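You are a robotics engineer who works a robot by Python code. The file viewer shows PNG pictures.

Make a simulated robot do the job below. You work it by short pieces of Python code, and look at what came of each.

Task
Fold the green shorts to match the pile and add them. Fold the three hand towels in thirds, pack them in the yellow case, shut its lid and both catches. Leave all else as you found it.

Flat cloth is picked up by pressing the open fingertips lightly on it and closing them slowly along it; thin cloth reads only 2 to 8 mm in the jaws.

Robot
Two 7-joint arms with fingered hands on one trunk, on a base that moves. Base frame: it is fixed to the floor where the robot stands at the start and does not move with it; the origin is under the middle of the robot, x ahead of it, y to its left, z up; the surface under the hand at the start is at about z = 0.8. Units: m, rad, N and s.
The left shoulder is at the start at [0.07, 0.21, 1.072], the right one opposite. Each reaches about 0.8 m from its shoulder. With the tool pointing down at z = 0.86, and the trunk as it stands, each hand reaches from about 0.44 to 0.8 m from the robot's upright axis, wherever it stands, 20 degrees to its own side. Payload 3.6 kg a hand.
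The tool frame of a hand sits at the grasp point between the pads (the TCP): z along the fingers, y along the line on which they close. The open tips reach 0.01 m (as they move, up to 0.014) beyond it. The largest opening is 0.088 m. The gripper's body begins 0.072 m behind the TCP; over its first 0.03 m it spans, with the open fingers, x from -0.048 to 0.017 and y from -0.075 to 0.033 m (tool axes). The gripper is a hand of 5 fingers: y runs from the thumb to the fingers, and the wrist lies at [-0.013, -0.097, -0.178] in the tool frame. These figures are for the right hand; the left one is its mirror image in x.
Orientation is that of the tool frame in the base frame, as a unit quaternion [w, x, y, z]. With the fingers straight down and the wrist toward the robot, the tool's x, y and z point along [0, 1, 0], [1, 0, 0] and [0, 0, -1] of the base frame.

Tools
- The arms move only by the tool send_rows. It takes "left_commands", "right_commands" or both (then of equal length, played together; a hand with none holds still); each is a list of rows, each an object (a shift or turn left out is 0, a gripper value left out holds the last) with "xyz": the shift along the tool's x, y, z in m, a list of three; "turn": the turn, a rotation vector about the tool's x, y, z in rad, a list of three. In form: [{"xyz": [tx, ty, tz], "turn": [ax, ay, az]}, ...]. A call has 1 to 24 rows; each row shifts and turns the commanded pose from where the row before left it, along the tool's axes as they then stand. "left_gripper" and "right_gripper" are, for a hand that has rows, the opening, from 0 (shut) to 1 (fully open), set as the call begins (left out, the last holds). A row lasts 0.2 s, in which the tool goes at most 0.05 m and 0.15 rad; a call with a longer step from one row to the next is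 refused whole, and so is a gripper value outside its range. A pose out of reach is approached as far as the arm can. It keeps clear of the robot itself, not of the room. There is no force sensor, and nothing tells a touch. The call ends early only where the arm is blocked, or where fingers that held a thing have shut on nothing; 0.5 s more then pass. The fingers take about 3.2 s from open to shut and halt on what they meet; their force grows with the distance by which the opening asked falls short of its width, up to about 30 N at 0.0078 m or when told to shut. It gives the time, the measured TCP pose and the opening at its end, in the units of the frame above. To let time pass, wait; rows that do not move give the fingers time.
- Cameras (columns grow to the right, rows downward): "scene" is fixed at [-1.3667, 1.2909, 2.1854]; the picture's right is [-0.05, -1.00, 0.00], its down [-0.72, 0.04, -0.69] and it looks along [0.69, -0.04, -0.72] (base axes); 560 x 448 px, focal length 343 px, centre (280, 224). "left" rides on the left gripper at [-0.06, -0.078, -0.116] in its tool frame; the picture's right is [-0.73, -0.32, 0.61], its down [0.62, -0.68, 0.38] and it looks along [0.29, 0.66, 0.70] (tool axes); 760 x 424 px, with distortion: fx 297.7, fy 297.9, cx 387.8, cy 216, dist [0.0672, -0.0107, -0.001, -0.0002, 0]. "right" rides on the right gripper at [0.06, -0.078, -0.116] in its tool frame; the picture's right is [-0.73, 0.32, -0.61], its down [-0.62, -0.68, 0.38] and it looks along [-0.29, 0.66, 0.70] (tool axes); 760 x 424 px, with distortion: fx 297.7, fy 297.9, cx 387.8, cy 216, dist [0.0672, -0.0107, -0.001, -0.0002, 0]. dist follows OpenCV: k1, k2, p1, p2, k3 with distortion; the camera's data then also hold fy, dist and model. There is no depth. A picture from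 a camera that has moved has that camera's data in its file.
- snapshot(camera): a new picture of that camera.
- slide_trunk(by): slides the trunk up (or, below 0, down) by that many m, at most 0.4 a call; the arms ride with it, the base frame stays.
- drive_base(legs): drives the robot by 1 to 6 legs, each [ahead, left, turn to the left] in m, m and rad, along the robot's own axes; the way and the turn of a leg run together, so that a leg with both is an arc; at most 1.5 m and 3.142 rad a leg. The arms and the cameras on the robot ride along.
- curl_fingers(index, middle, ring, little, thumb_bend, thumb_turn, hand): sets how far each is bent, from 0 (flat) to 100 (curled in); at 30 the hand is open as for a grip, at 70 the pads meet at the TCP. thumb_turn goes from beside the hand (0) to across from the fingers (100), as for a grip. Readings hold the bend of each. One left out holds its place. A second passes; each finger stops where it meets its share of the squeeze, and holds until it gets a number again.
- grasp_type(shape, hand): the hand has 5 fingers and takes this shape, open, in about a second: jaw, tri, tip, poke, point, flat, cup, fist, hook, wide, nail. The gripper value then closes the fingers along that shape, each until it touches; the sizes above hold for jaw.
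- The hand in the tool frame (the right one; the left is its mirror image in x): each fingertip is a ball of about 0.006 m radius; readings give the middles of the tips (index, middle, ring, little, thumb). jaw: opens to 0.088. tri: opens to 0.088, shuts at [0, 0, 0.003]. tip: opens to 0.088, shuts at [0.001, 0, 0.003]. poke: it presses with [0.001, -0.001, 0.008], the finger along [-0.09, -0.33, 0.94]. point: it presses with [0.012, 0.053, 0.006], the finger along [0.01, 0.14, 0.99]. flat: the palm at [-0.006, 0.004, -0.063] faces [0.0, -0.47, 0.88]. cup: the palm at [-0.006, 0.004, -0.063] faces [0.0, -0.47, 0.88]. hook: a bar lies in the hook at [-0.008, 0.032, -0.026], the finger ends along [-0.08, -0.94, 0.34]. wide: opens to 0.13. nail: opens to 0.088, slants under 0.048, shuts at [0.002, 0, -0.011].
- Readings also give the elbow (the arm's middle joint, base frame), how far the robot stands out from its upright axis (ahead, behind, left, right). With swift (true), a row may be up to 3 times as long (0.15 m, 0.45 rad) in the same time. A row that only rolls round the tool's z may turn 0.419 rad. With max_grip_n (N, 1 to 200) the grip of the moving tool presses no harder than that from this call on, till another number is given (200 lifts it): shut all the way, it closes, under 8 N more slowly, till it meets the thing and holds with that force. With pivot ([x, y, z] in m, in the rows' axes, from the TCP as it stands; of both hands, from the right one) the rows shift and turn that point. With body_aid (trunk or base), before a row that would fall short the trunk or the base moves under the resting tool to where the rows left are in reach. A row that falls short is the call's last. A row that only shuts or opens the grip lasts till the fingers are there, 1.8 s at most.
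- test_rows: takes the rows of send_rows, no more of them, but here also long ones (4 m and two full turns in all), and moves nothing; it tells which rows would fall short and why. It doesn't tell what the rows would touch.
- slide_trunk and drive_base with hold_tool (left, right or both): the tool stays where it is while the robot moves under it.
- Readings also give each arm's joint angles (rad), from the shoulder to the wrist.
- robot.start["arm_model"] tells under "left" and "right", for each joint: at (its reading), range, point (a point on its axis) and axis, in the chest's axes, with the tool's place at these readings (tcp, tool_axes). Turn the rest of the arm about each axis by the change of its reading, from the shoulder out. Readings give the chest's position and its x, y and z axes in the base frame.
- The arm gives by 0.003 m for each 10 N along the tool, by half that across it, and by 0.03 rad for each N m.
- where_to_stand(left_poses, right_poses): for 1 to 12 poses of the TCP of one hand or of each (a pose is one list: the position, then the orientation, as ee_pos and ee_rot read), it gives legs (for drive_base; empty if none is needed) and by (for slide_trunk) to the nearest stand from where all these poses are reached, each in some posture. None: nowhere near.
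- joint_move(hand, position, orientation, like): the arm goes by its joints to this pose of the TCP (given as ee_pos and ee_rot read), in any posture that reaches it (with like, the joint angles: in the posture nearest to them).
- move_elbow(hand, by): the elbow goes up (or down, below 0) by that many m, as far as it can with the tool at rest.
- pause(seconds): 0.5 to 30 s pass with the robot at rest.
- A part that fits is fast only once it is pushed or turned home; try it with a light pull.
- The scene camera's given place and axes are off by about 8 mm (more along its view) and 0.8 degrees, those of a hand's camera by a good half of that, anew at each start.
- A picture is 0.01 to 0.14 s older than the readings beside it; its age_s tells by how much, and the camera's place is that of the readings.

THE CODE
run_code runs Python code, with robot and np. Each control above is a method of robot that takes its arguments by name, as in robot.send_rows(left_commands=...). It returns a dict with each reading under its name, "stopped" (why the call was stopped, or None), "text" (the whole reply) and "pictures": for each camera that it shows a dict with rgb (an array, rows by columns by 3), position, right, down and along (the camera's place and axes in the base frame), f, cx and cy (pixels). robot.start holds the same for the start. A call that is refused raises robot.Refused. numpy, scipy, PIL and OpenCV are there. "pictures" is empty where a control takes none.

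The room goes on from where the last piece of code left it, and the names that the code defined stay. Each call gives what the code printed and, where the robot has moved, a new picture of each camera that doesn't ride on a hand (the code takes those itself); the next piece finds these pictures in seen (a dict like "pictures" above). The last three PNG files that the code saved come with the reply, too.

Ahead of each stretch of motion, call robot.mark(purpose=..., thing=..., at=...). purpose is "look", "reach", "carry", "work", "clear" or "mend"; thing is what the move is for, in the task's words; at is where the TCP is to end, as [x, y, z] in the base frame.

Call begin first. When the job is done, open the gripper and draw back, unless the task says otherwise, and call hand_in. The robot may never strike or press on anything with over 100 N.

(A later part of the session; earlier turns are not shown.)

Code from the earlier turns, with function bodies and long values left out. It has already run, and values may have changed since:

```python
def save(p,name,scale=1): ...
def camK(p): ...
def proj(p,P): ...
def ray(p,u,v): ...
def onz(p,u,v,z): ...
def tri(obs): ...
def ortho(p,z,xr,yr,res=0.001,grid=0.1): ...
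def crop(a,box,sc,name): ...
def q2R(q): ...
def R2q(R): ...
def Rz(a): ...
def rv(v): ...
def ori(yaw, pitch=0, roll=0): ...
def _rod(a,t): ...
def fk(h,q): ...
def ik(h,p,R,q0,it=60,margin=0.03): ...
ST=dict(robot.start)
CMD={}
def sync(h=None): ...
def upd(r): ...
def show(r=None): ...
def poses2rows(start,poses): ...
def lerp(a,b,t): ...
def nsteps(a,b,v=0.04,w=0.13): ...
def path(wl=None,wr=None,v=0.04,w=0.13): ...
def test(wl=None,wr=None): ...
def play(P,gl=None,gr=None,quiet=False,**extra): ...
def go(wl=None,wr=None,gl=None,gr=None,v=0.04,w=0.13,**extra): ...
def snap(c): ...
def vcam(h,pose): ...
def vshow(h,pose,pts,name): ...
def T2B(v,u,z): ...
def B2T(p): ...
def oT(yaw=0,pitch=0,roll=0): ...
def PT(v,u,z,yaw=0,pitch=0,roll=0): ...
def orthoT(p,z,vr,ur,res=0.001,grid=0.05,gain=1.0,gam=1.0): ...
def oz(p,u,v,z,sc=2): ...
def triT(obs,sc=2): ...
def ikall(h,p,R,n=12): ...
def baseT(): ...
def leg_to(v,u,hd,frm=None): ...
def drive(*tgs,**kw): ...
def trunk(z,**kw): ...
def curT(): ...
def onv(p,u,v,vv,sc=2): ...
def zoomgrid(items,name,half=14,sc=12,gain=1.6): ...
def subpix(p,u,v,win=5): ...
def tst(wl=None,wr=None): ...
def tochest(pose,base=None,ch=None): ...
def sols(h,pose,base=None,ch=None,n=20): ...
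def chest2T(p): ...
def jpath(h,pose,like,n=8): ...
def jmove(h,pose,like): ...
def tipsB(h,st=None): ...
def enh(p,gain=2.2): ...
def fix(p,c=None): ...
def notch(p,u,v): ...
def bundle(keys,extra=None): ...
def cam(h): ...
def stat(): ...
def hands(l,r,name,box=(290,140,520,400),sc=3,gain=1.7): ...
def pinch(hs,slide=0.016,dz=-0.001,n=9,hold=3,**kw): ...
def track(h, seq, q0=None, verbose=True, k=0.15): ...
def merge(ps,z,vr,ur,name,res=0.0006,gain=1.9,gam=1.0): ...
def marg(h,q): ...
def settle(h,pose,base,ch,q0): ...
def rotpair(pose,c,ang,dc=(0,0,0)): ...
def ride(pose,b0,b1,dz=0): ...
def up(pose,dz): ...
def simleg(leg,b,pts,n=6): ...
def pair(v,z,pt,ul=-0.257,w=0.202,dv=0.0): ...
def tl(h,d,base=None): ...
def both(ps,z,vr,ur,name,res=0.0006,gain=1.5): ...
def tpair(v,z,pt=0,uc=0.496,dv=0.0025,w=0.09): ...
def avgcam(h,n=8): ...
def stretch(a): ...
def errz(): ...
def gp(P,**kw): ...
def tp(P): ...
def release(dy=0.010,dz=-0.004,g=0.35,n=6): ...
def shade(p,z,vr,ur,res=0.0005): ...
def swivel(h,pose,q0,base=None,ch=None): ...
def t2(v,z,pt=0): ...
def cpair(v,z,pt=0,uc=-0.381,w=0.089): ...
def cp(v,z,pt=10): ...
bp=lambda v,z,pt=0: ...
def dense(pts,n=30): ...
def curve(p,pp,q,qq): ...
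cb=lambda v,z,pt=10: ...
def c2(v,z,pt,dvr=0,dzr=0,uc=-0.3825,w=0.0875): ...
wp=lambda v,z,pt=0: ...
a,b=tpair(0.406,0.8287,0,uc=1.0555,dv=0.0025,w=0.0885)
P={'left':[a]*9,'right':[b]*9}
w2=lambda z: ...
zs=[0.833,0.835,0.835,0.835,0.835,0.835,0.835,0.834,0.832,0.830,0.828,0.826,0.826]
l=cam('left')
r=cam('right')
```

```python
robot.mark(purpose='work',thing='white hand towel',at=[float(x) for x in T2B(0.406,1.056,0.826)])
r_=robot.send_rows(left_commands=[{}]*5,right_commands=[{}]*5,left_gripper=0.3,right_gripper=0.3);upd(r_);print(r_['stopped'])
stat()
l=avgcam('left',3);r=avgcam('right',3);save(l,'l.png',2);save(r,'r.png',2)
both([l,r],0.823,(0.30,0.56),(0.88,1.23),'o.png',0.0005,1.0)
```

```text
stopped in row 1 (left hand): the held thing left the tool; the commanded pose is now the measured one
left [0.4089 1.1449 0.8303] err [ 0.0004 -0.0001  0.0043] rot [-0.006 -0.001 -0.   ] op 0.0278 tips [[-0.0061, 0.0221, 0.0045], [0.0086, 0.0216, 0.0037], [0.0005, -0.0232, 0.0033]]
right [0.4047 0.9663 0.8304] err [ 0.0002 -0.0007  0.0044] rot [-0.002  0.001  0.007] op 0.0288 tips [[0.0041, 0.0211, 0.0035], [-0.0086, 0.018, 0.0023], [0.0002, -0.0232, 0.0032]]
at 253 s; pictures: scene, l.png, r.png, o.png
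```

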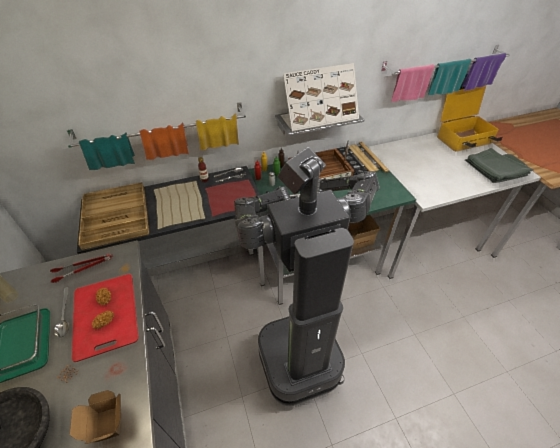

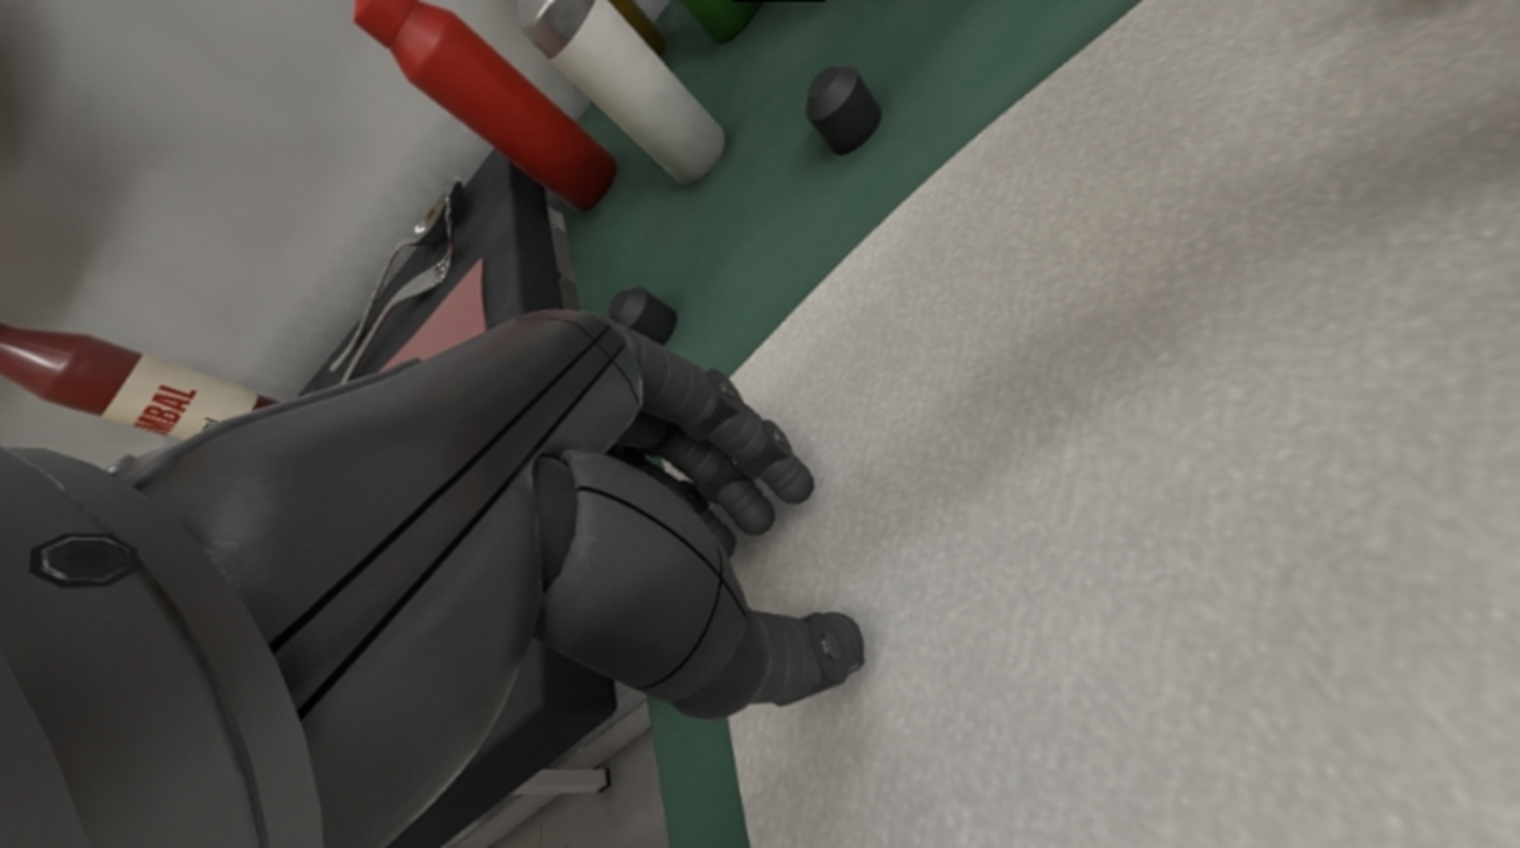

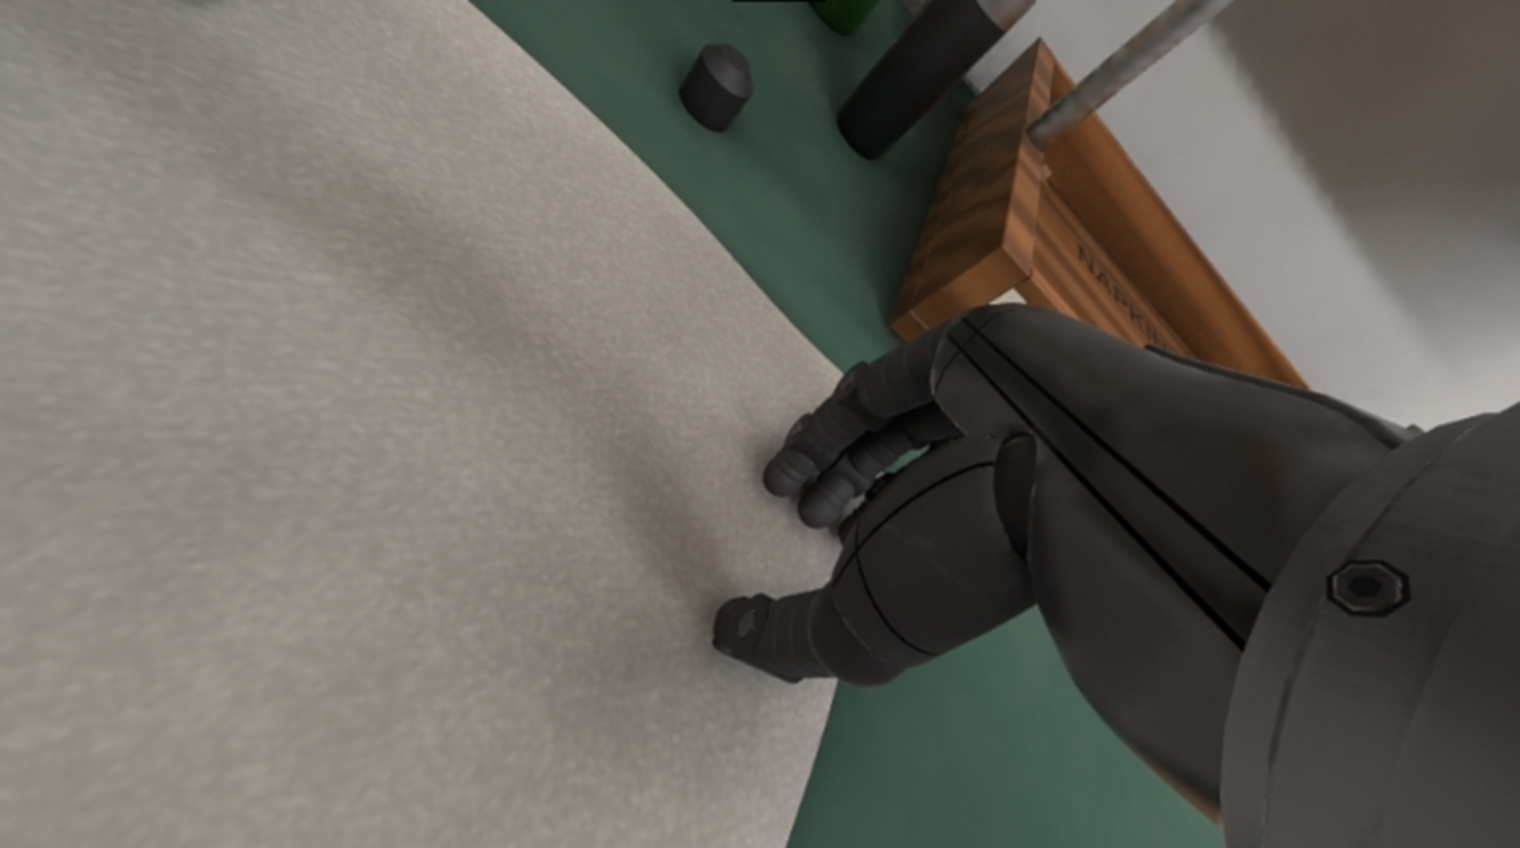

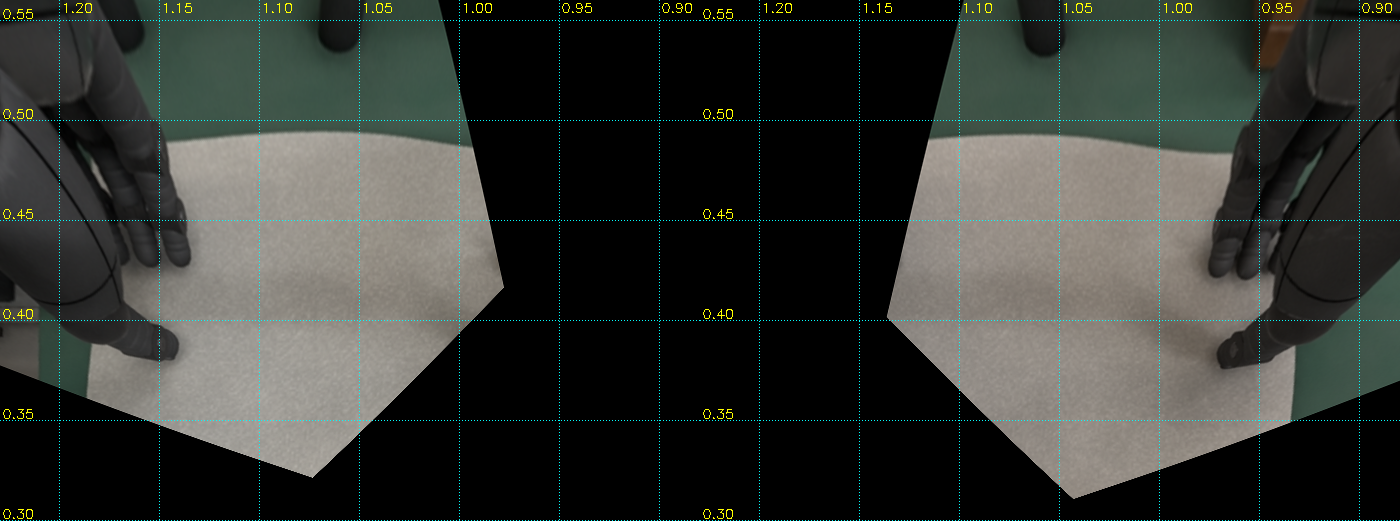

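```python
sync()
a,b=tpair(0.4065,0.8278,0,uc=1.056,dv=0.002,w=0.089)
play({'left':[a],'right':[b]},quiet=True)
stat()
pinch(['left','right'],slide=0.0,dz=-0.0003,n=10,hold=4,max_grip_n=7)
stat()
l=avgcam('left',3);r=avgcam('right',3);save(l,'l.png',2);save(r,'r.png',2)
both([l,r],0.823,(0.30,0.56),(0.88,1.23),'o.png',0.0005,1.0)
```

```text
left [0.4092 1.1444 0.8301] err [ 0.0007 -0.0006  0.0023] rot [-0.007 -0.002  0.002] op 0.0298 tips [[-0.0041, 0.024, 0.0043], [0.0093, 0.0193, 0.0037], [0.0005, -0.0232, 0.0033]]
right [0.4052 0.9668 0.8297] err [ 0.0007 -0.0002  0.0019] rot [-0.003  0.002 -0.   ] op 0.0246 tips [[0.0045, 0.0169, 0.0025], [-0.0086, 0.018, 0.0023], [0.0001, -0.0165, 0.0021]]
left [0.4088 1.1445 0.8296] err [ 0.0003 -0.0005  0.0021] rot [-0.001 -0.002  0.002] op 0.0282 tips [[-0.0054, 0.0185, 0.0037], [0.0092, 0.0189, 0.0032], [-0.0001, -0.021, 0.0024]]
right [0.4055 0.9671 0.8294] err [0.001  0.0001 0.0019] rot [-0.003  0.002 -0.   ] op 0.0 tips [[0.0053, 0.0019, 0.0033], [-0.0084, 0.002, 0.0023], [-0.0015, -0.0022, 0.0019]]
at 262 s; pictures: scene, l.png, r.png, o.png
```

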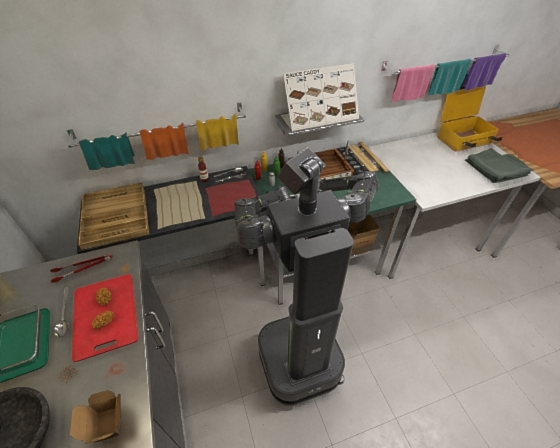

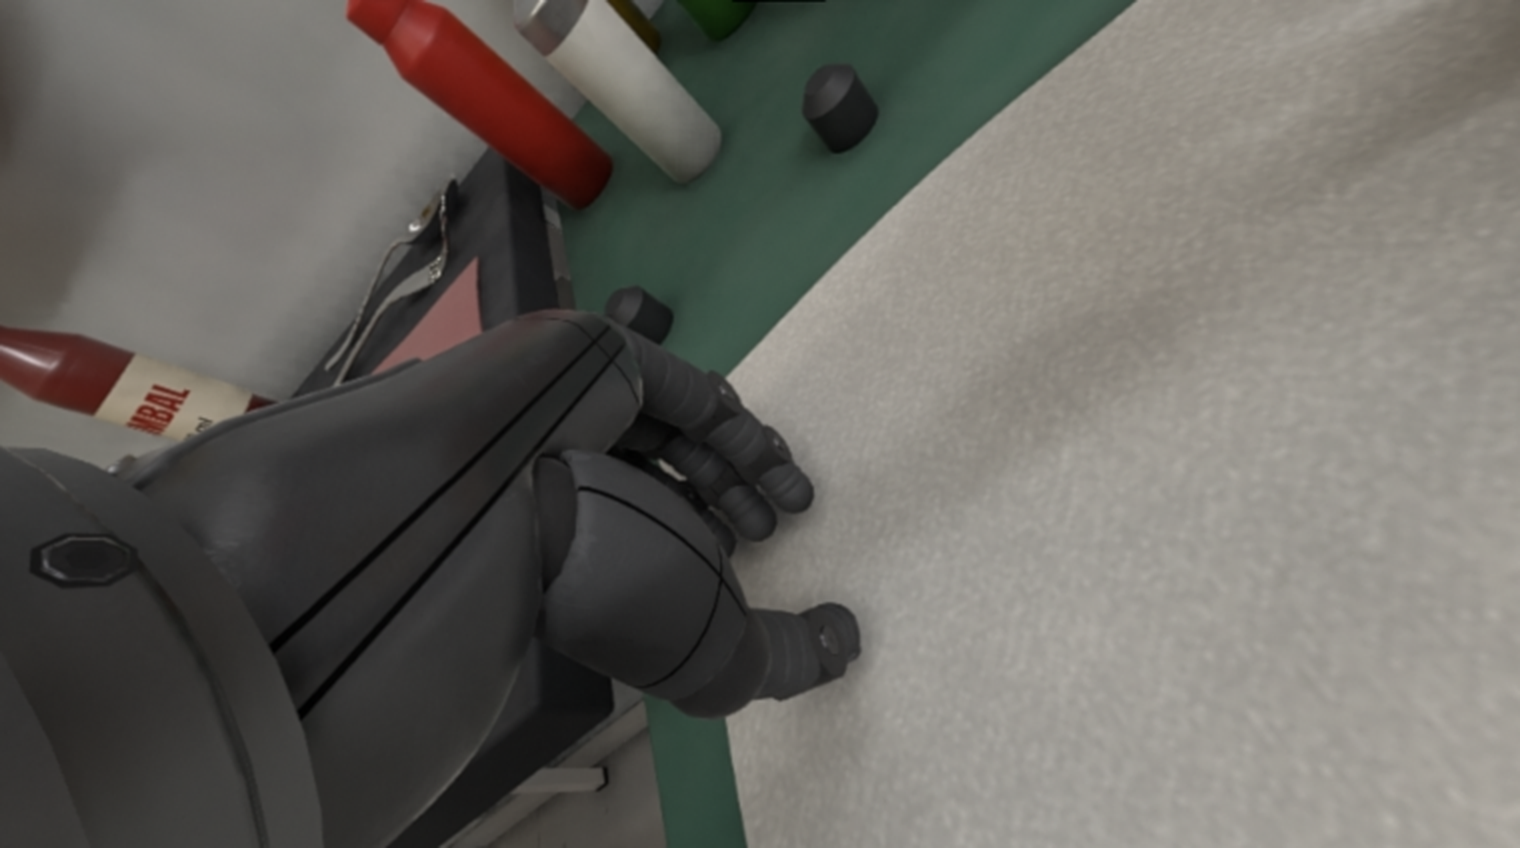

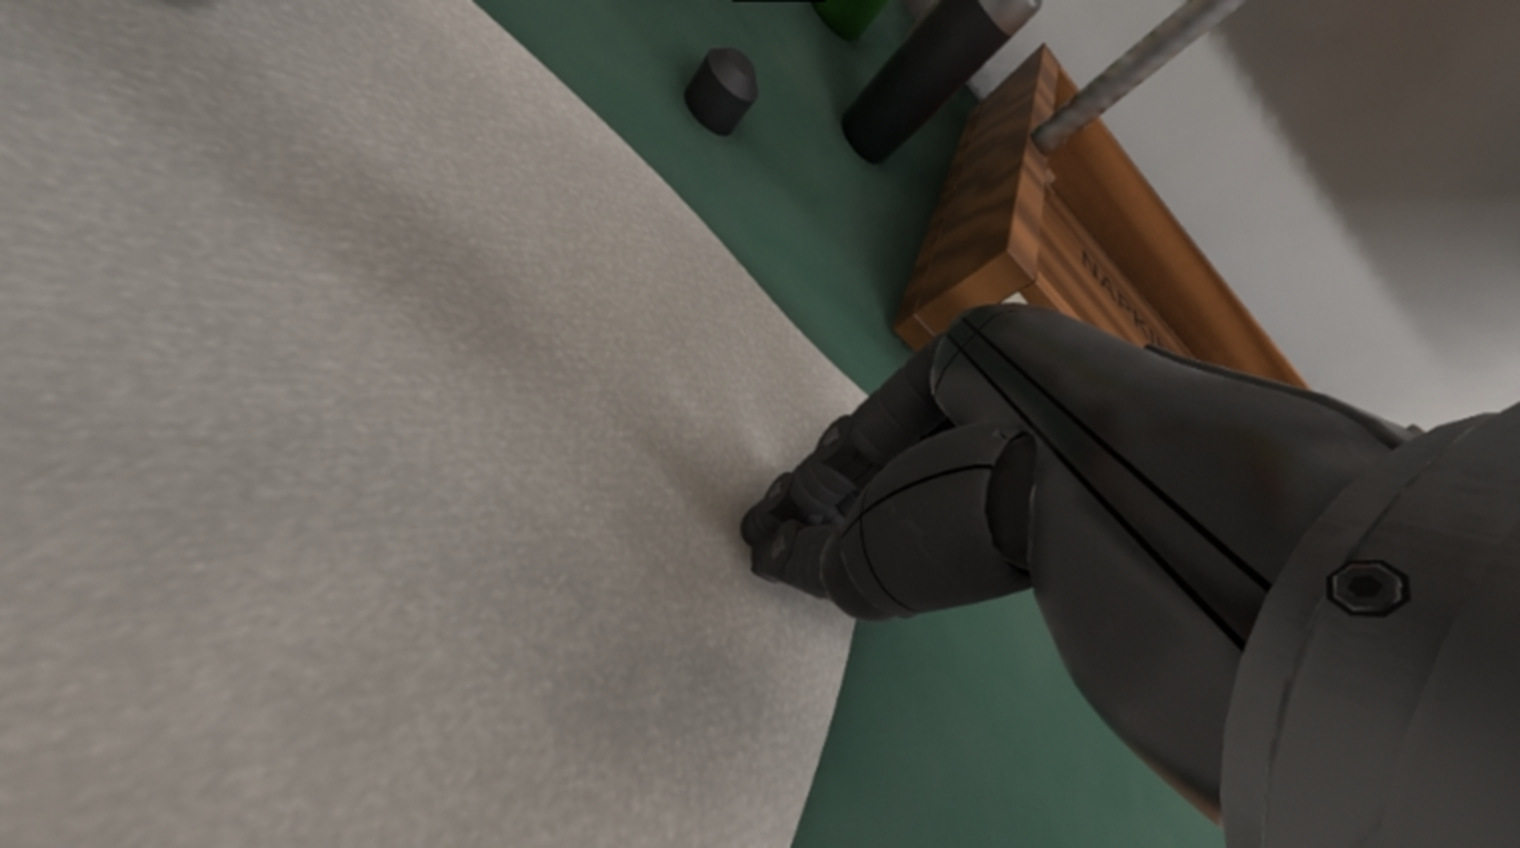

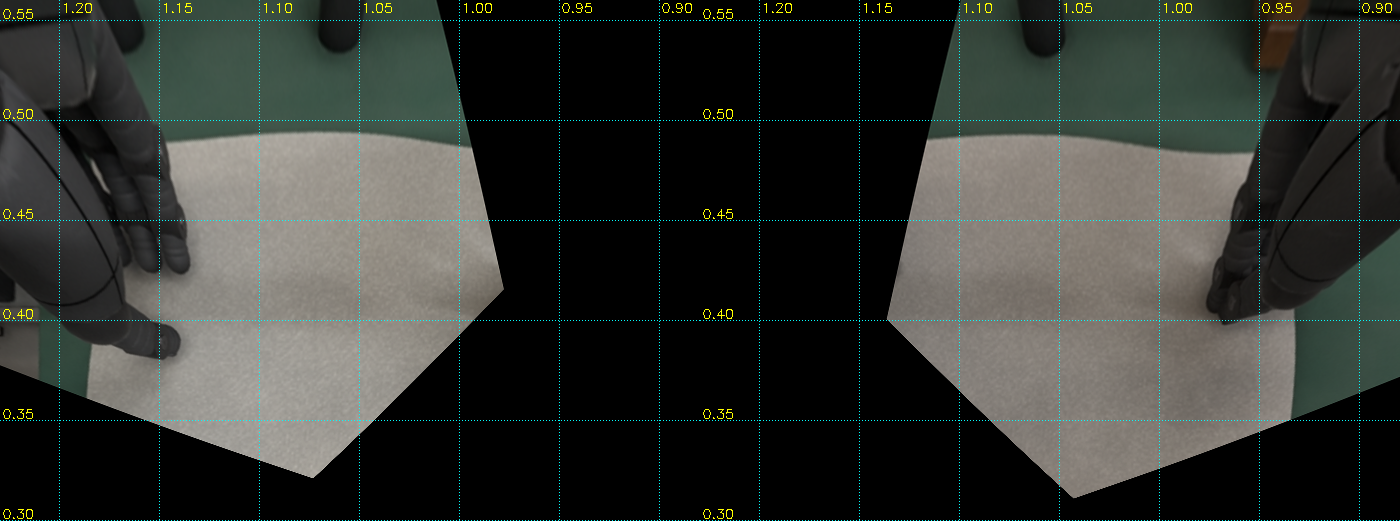

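```python
robot.mark(purpose='mend',thing='white hand towel',at=[float(x) for x in T2B(0.408,1.035,0.828)])
w3=lambda z,uc:tpair(0.408,z,0,uc=uc,dv=0.002,w=0.089)
zs=[0.833,0.835,0.835,0.835,0.835,0.835,0.835,0.834,0.832,0.830,0.8278,0.8278]
play({'left':[w3(z,1.060)[0] for z in zs],'right':[w3(z,1.060)[1] for z in zs]},0.65,0.65,quiet=True,max_grip_n=10)
stat()
robot.mark(purpose='work',thing='white hand towel',at=[float(x) for x in T2B(0.408,1.035,0.828)])
us=list(np.linspace(1.060,1.035,11)[1:])+[1.035]*3
play({'left':[w3(0.8278,u)[0] for u in us],'right':[w3(0.8278,u)[1] for u in us]},0.0,0.0,quiet=True,max_grip_n=10)
stat()
l=avgcam('left',3);r=avgcam('right',3);save(l,'l.png',2);save(r,'r.png',2)
both([l,r],0.823,(0.30,0.56),(0.88,1.23),'o.png',0.0005,1.0)
```

```text
left [0.4102 1.1483 0.8292] err [ 0.0002 -0.0007  0.0014] rot [-0.007 -0.002  0.002] op 0.0566 tips [[-0.005, 0.0353, 0.0033], [0.0086, 0.0345, 0.0028], [0.0005, -0.0361, 0.0018]]
right [0.4064 0.9707 0.8295] err [ 0.0004 -0.0003  0.0017] rot [-0.006  0.002 -0.   ] op 0.057 tips [[0.0051, 0.0335, 0.0032], [-0.0097, 0.0346, 0.0035], [0.0007, -0.0366, 0.0015]]
left [0.4119 1.124  0.8308] err [0.0019 0.     0.003 ] rot [-0.01   0.003  0.002] op 0.0 tips [[-0.0049, 0.0047, 0.0043], [0.0094, 0.0055, 0.0038], [-0.0009, -0.0094, 0.0028]]
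right [0.406  0.9472 0.8305] err [-0.      0.0012  0.0027] rot [-0.     0.003 -0.003] op 0.0 tips [[0.005, 0.001, 0.0028], [-0.0094, 0.0021, 0.0029], [0.0005, -0.0091, 0.0029]]
at 268 s; pictures: scene, l.png, r.png, o.png
```

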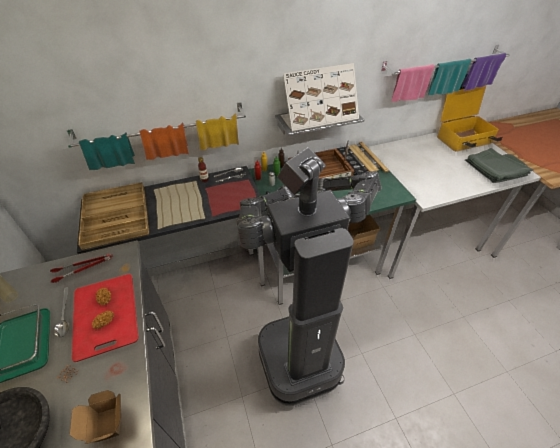

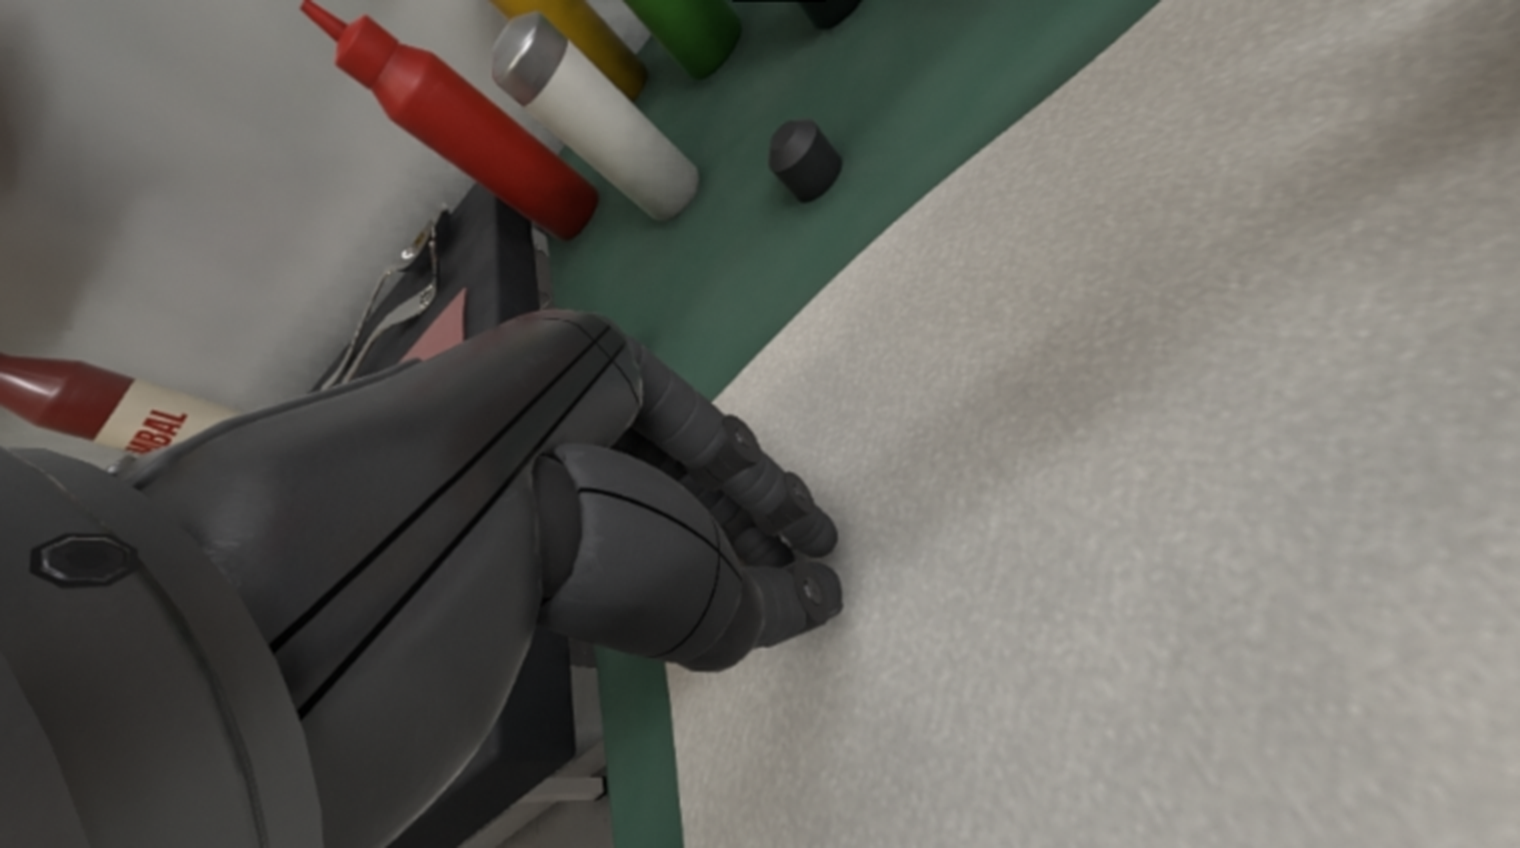

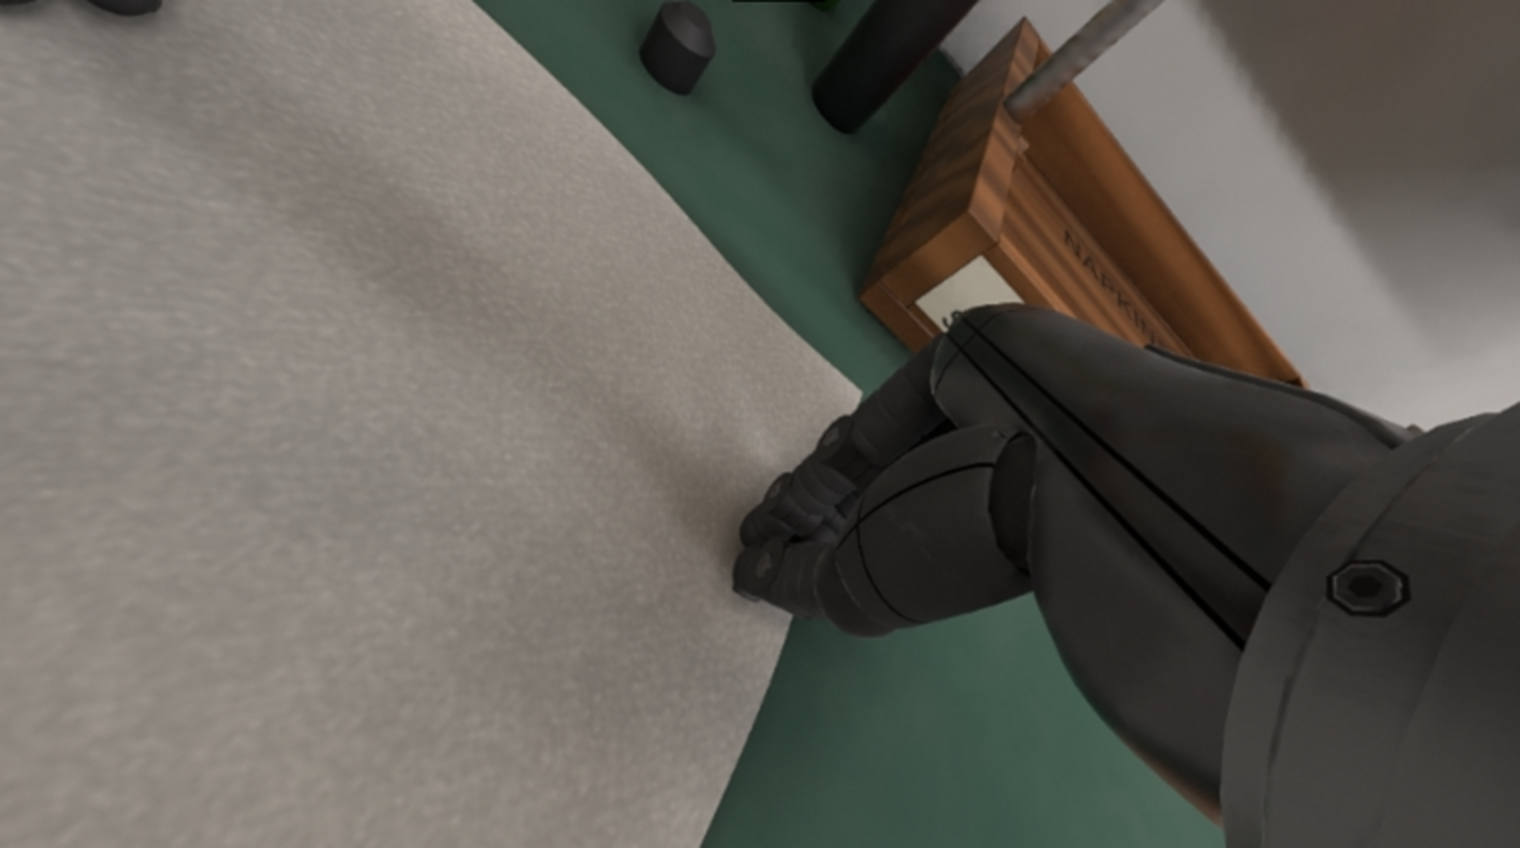

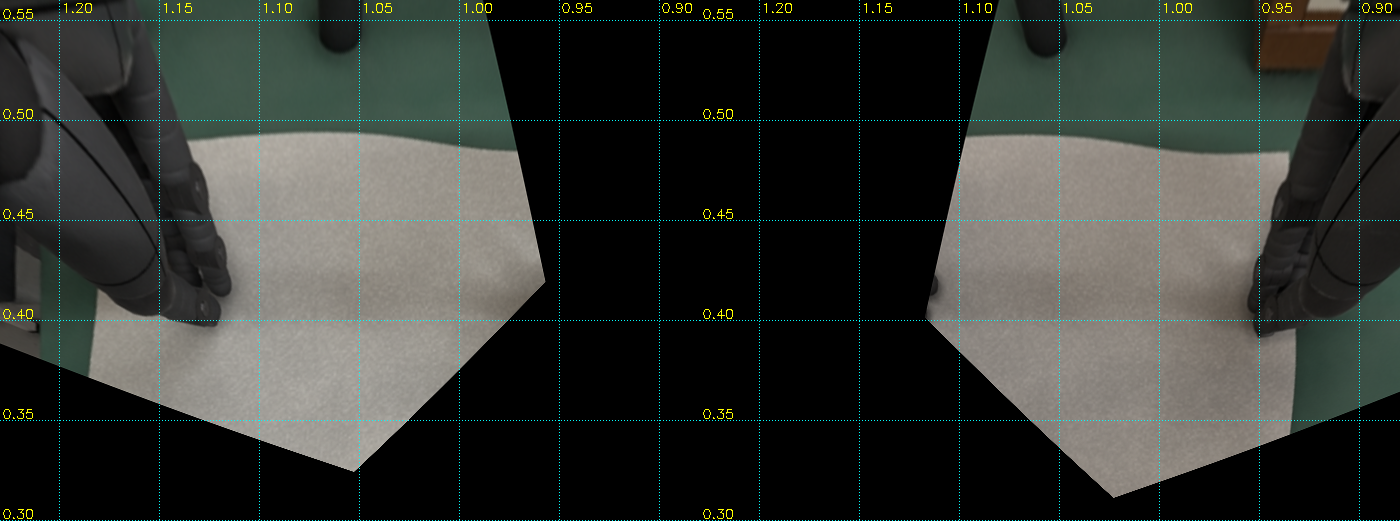

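```python
def edges(l,r):
    out=[]
    for p,vr,ur,ax in((l,(0.36,0.375),(1.16,1.21),1),(r,(0.355,0.37),(0.90,0.96),1),(l,(0.46,0.52),(1.08,1.10),0),(r,(0.46,0.52),(1.0,1.02),0)):
        im=orthoT(p,0.823,vr,ur,0.0002,grid=0).astype(float)
        g=im[...,0]-0.0*im[...,1]
        pr=g.mean(0) if ax==1 else g.mean(1)
        d=np.abs(np.convolve(pr,np.r_[np.ones(8),-np.ones(8)],'valid'));i=d.argmax()+8
        out.append(round((ur[1] if ax==1 else vr[1])-i*0.0002,4))
    return out
print(edges(l,r))
robot.mark(purpose='mend',thing='white hand towel',at=[float(x) for x in T2B(0.408,1.056,0.832)])
seq=[(0.8320,1.035),(0.8320,1.037),(0.8320,1.039),(0.8320,1.041),(0.8320,1.043)]
play({'left':[w3(z,u)[0] for z,u in seq],'right':[w3(z,u)[1] for z,u in seq]},quiet=True)
stat()
l=avgcam('left',3);r=avgcam('right',3);print(edges(l,r))
hands(l,r,'h.png',box=(330,210,460,330),sc=6,gain=1.2)
```

```text
[np.float64(1.1856), np.float64(0.9334), np.float64(0.4934), np.float64(0.4874)]
left [0.4108 1.1317 0.8302] err [ 0.0008 -0.0003 -0.0018] rot [-0.003 -0.    -0.   ] op 0.0 tips [[-0.0042, 0.0019, 0.0031], [0.0097, 0.0012, 0.0025], [0.0018, -0.0032, 0.0017]]
right [0.4072 0.9536 0.8314] err [ 0.0012 -0.0004 -0.0006] rot [ 0.001  0.002 -0.002] op 0.0 tips [[0.0048, -0.0005, 0.0025], [-0.0093, 0.0005, 0.0028], [-0.0009, -0.0082, 0.0019]]
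[np.float64(1.1858), np.float64(0.9334), np.float64(0.4936), np.float64(0.4874)]
at 269 s; pictures: scene, h.png
```

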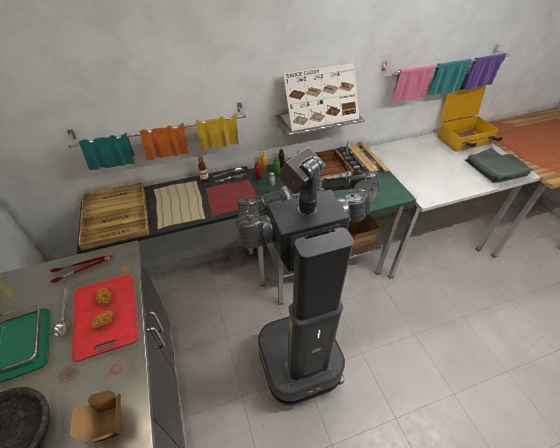

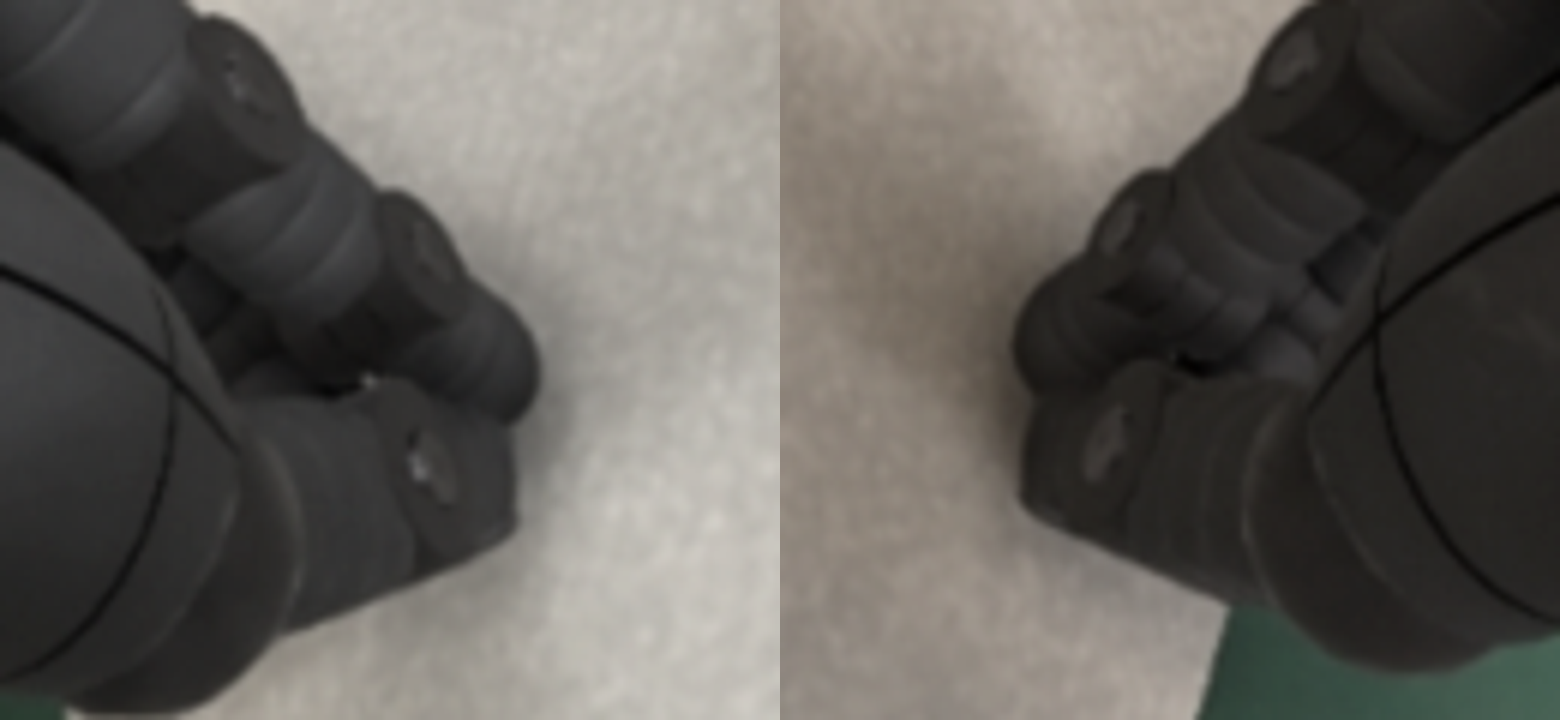

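```python
def w4(zl,zr,uc): return PT(0.410,uc+0.089,zl),PT(0.406,uc-0.089,zr)
seq=[(0.8335,0.8330,u) for u in(1.044,1.046,1.048,1.050)]
play({'left':[w4(*x)[0] for x in seq],'right':[w4(*x)[1] for x in seq]},quiet=True)
stat()
l=avgcam('left',3);r=avgcam('right',3);print(edges(l,r))
hands(l,r,'h.png',box=(330,210,460,330),sc=6,gain=1.2)
s=snap('scene');crop(s['rgb'],(420,80,520,180),8,'s.png')
```

```text
left [0.4102 1.1387 0.8316] err [ 0.0002 -0.0003 -0.0019] rot [-0.003 -0.    -0.   ] op 0.0 tips [[-0.0058, 0.0015, 0.003], [0.0097, 0.0012, 0.0025], [0.0011, -0.0061, 0.0009]]
right [0.407  0.9607 0.8315] err [ 0.001  -0.0003 -0.0015] rot [ 0.001  0.002 -0.002] op 0.0 tips [[0.0048, -0.0005, 0.0025], [-0.0093, 0.0005, 0.0028], [-0.0009, -0.0082, 0.0019]]
[np.float64(1.186), np.float64(0.9334), np.float64(0.4932), np.float64(0.4876)]
at 271 s; pictures: scene, h.png, s.png
```

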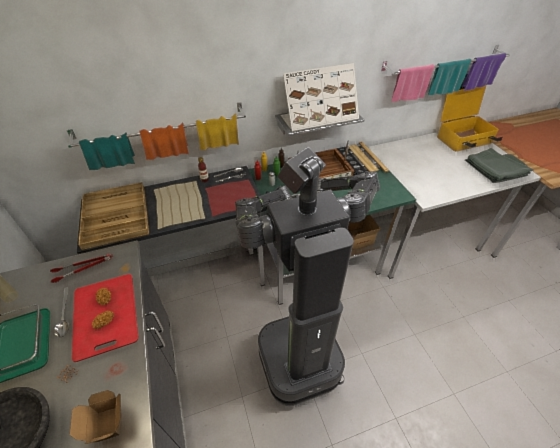

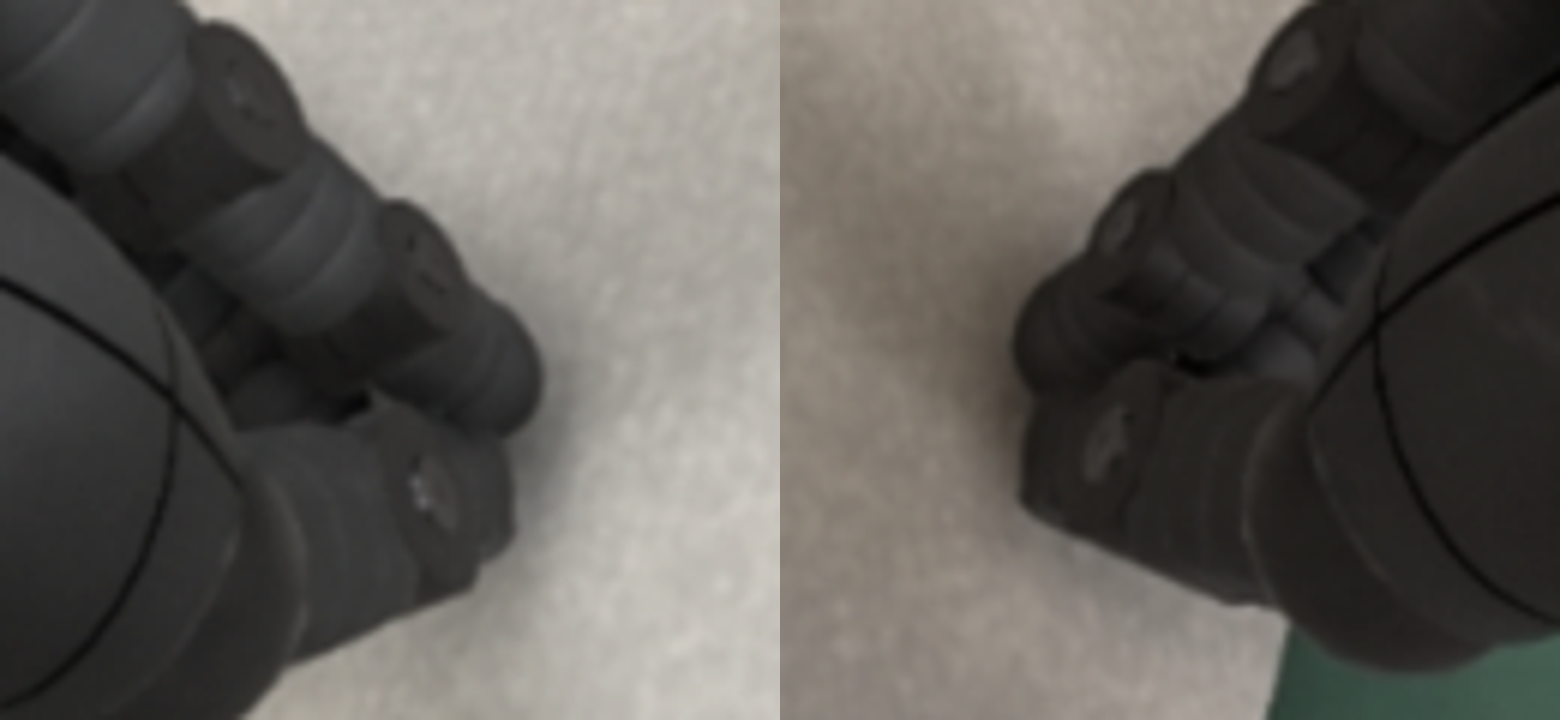

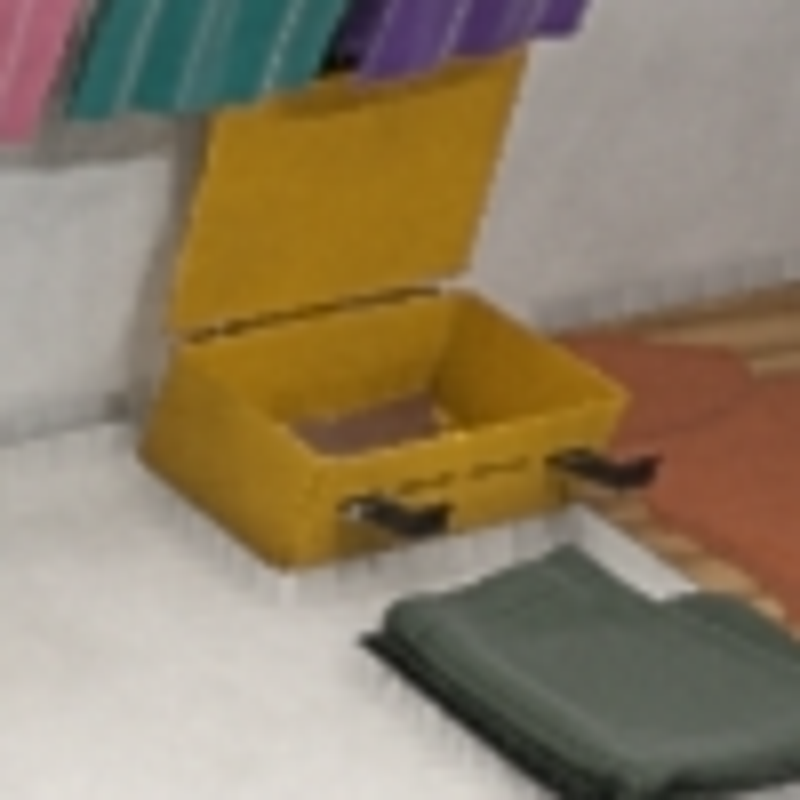

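```python
robot.mark(purpose='mend',thing='white hand towel',at=[float(x) for x in T2B(0.4465,1.056,0.828)])
def w5(v,z,pt=0): return tpair(v,z,pt,uc=1.056,dv=0.002,w=0.089)
P=[w5(0.425,0.842),w5(0.4465,0.840),w5(0.4465,0.8272)]
print(tp(P))
gp(P,gl=1.0,gr=1.0,v=[0.004,0.004,0.003],max_grip_n=15)
stat();print(ST['left_fingertips'],ST['right_fingertips'])
l=avgcam('left',3);r=avgcam('right',3);save(l,'l.png',2);save(r,'r.png',2)
both([l,r],0.823,(0.30,0.56),(0.88,1.23),'o.png',0.0005,1.0)
```

```text
every row is in reach
left [0.4492 1.1446 0.8281] err [ 0.0007 -0.0004  0.0009] rot [-0.013 -0.     0.002] op 0.0816 tips [[-0.0042, 0.0482, 0.0028], [0.009, 0.0499, 0.0029], [0.0002, -0.0503, 0.0012]]
right [0.4457 0.9675 0.8286] err [0.0012 0.0005 0.0014] rot [-0.009  0.002 -0.003] op 0.0806 tips [[0.0054, 0.0492, 0.002], [-0.0098, 0.0498, 0.0031], [0.0004, -0.0503, 0.002]]
[[-0.0042, 0.0482, 0.0028], [0.009, 0.0499, 0.0029], [0.0232, 0.0507, 0.0004], [0.0362, 0.0487, -0.0155], [0.0002, -0.0503, 0.0012]] [[0.0054, 0.0492, 0.002], [-0.0098, 0.0498, 0.0031], [-0.0228, 0.0507, -0.0004], [-0.0357, 0.0481, -0.0147], [0.0004, -0.0503, 0.002]]
at 278 s; pictures: scene, l.png, r.png, o.png
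```

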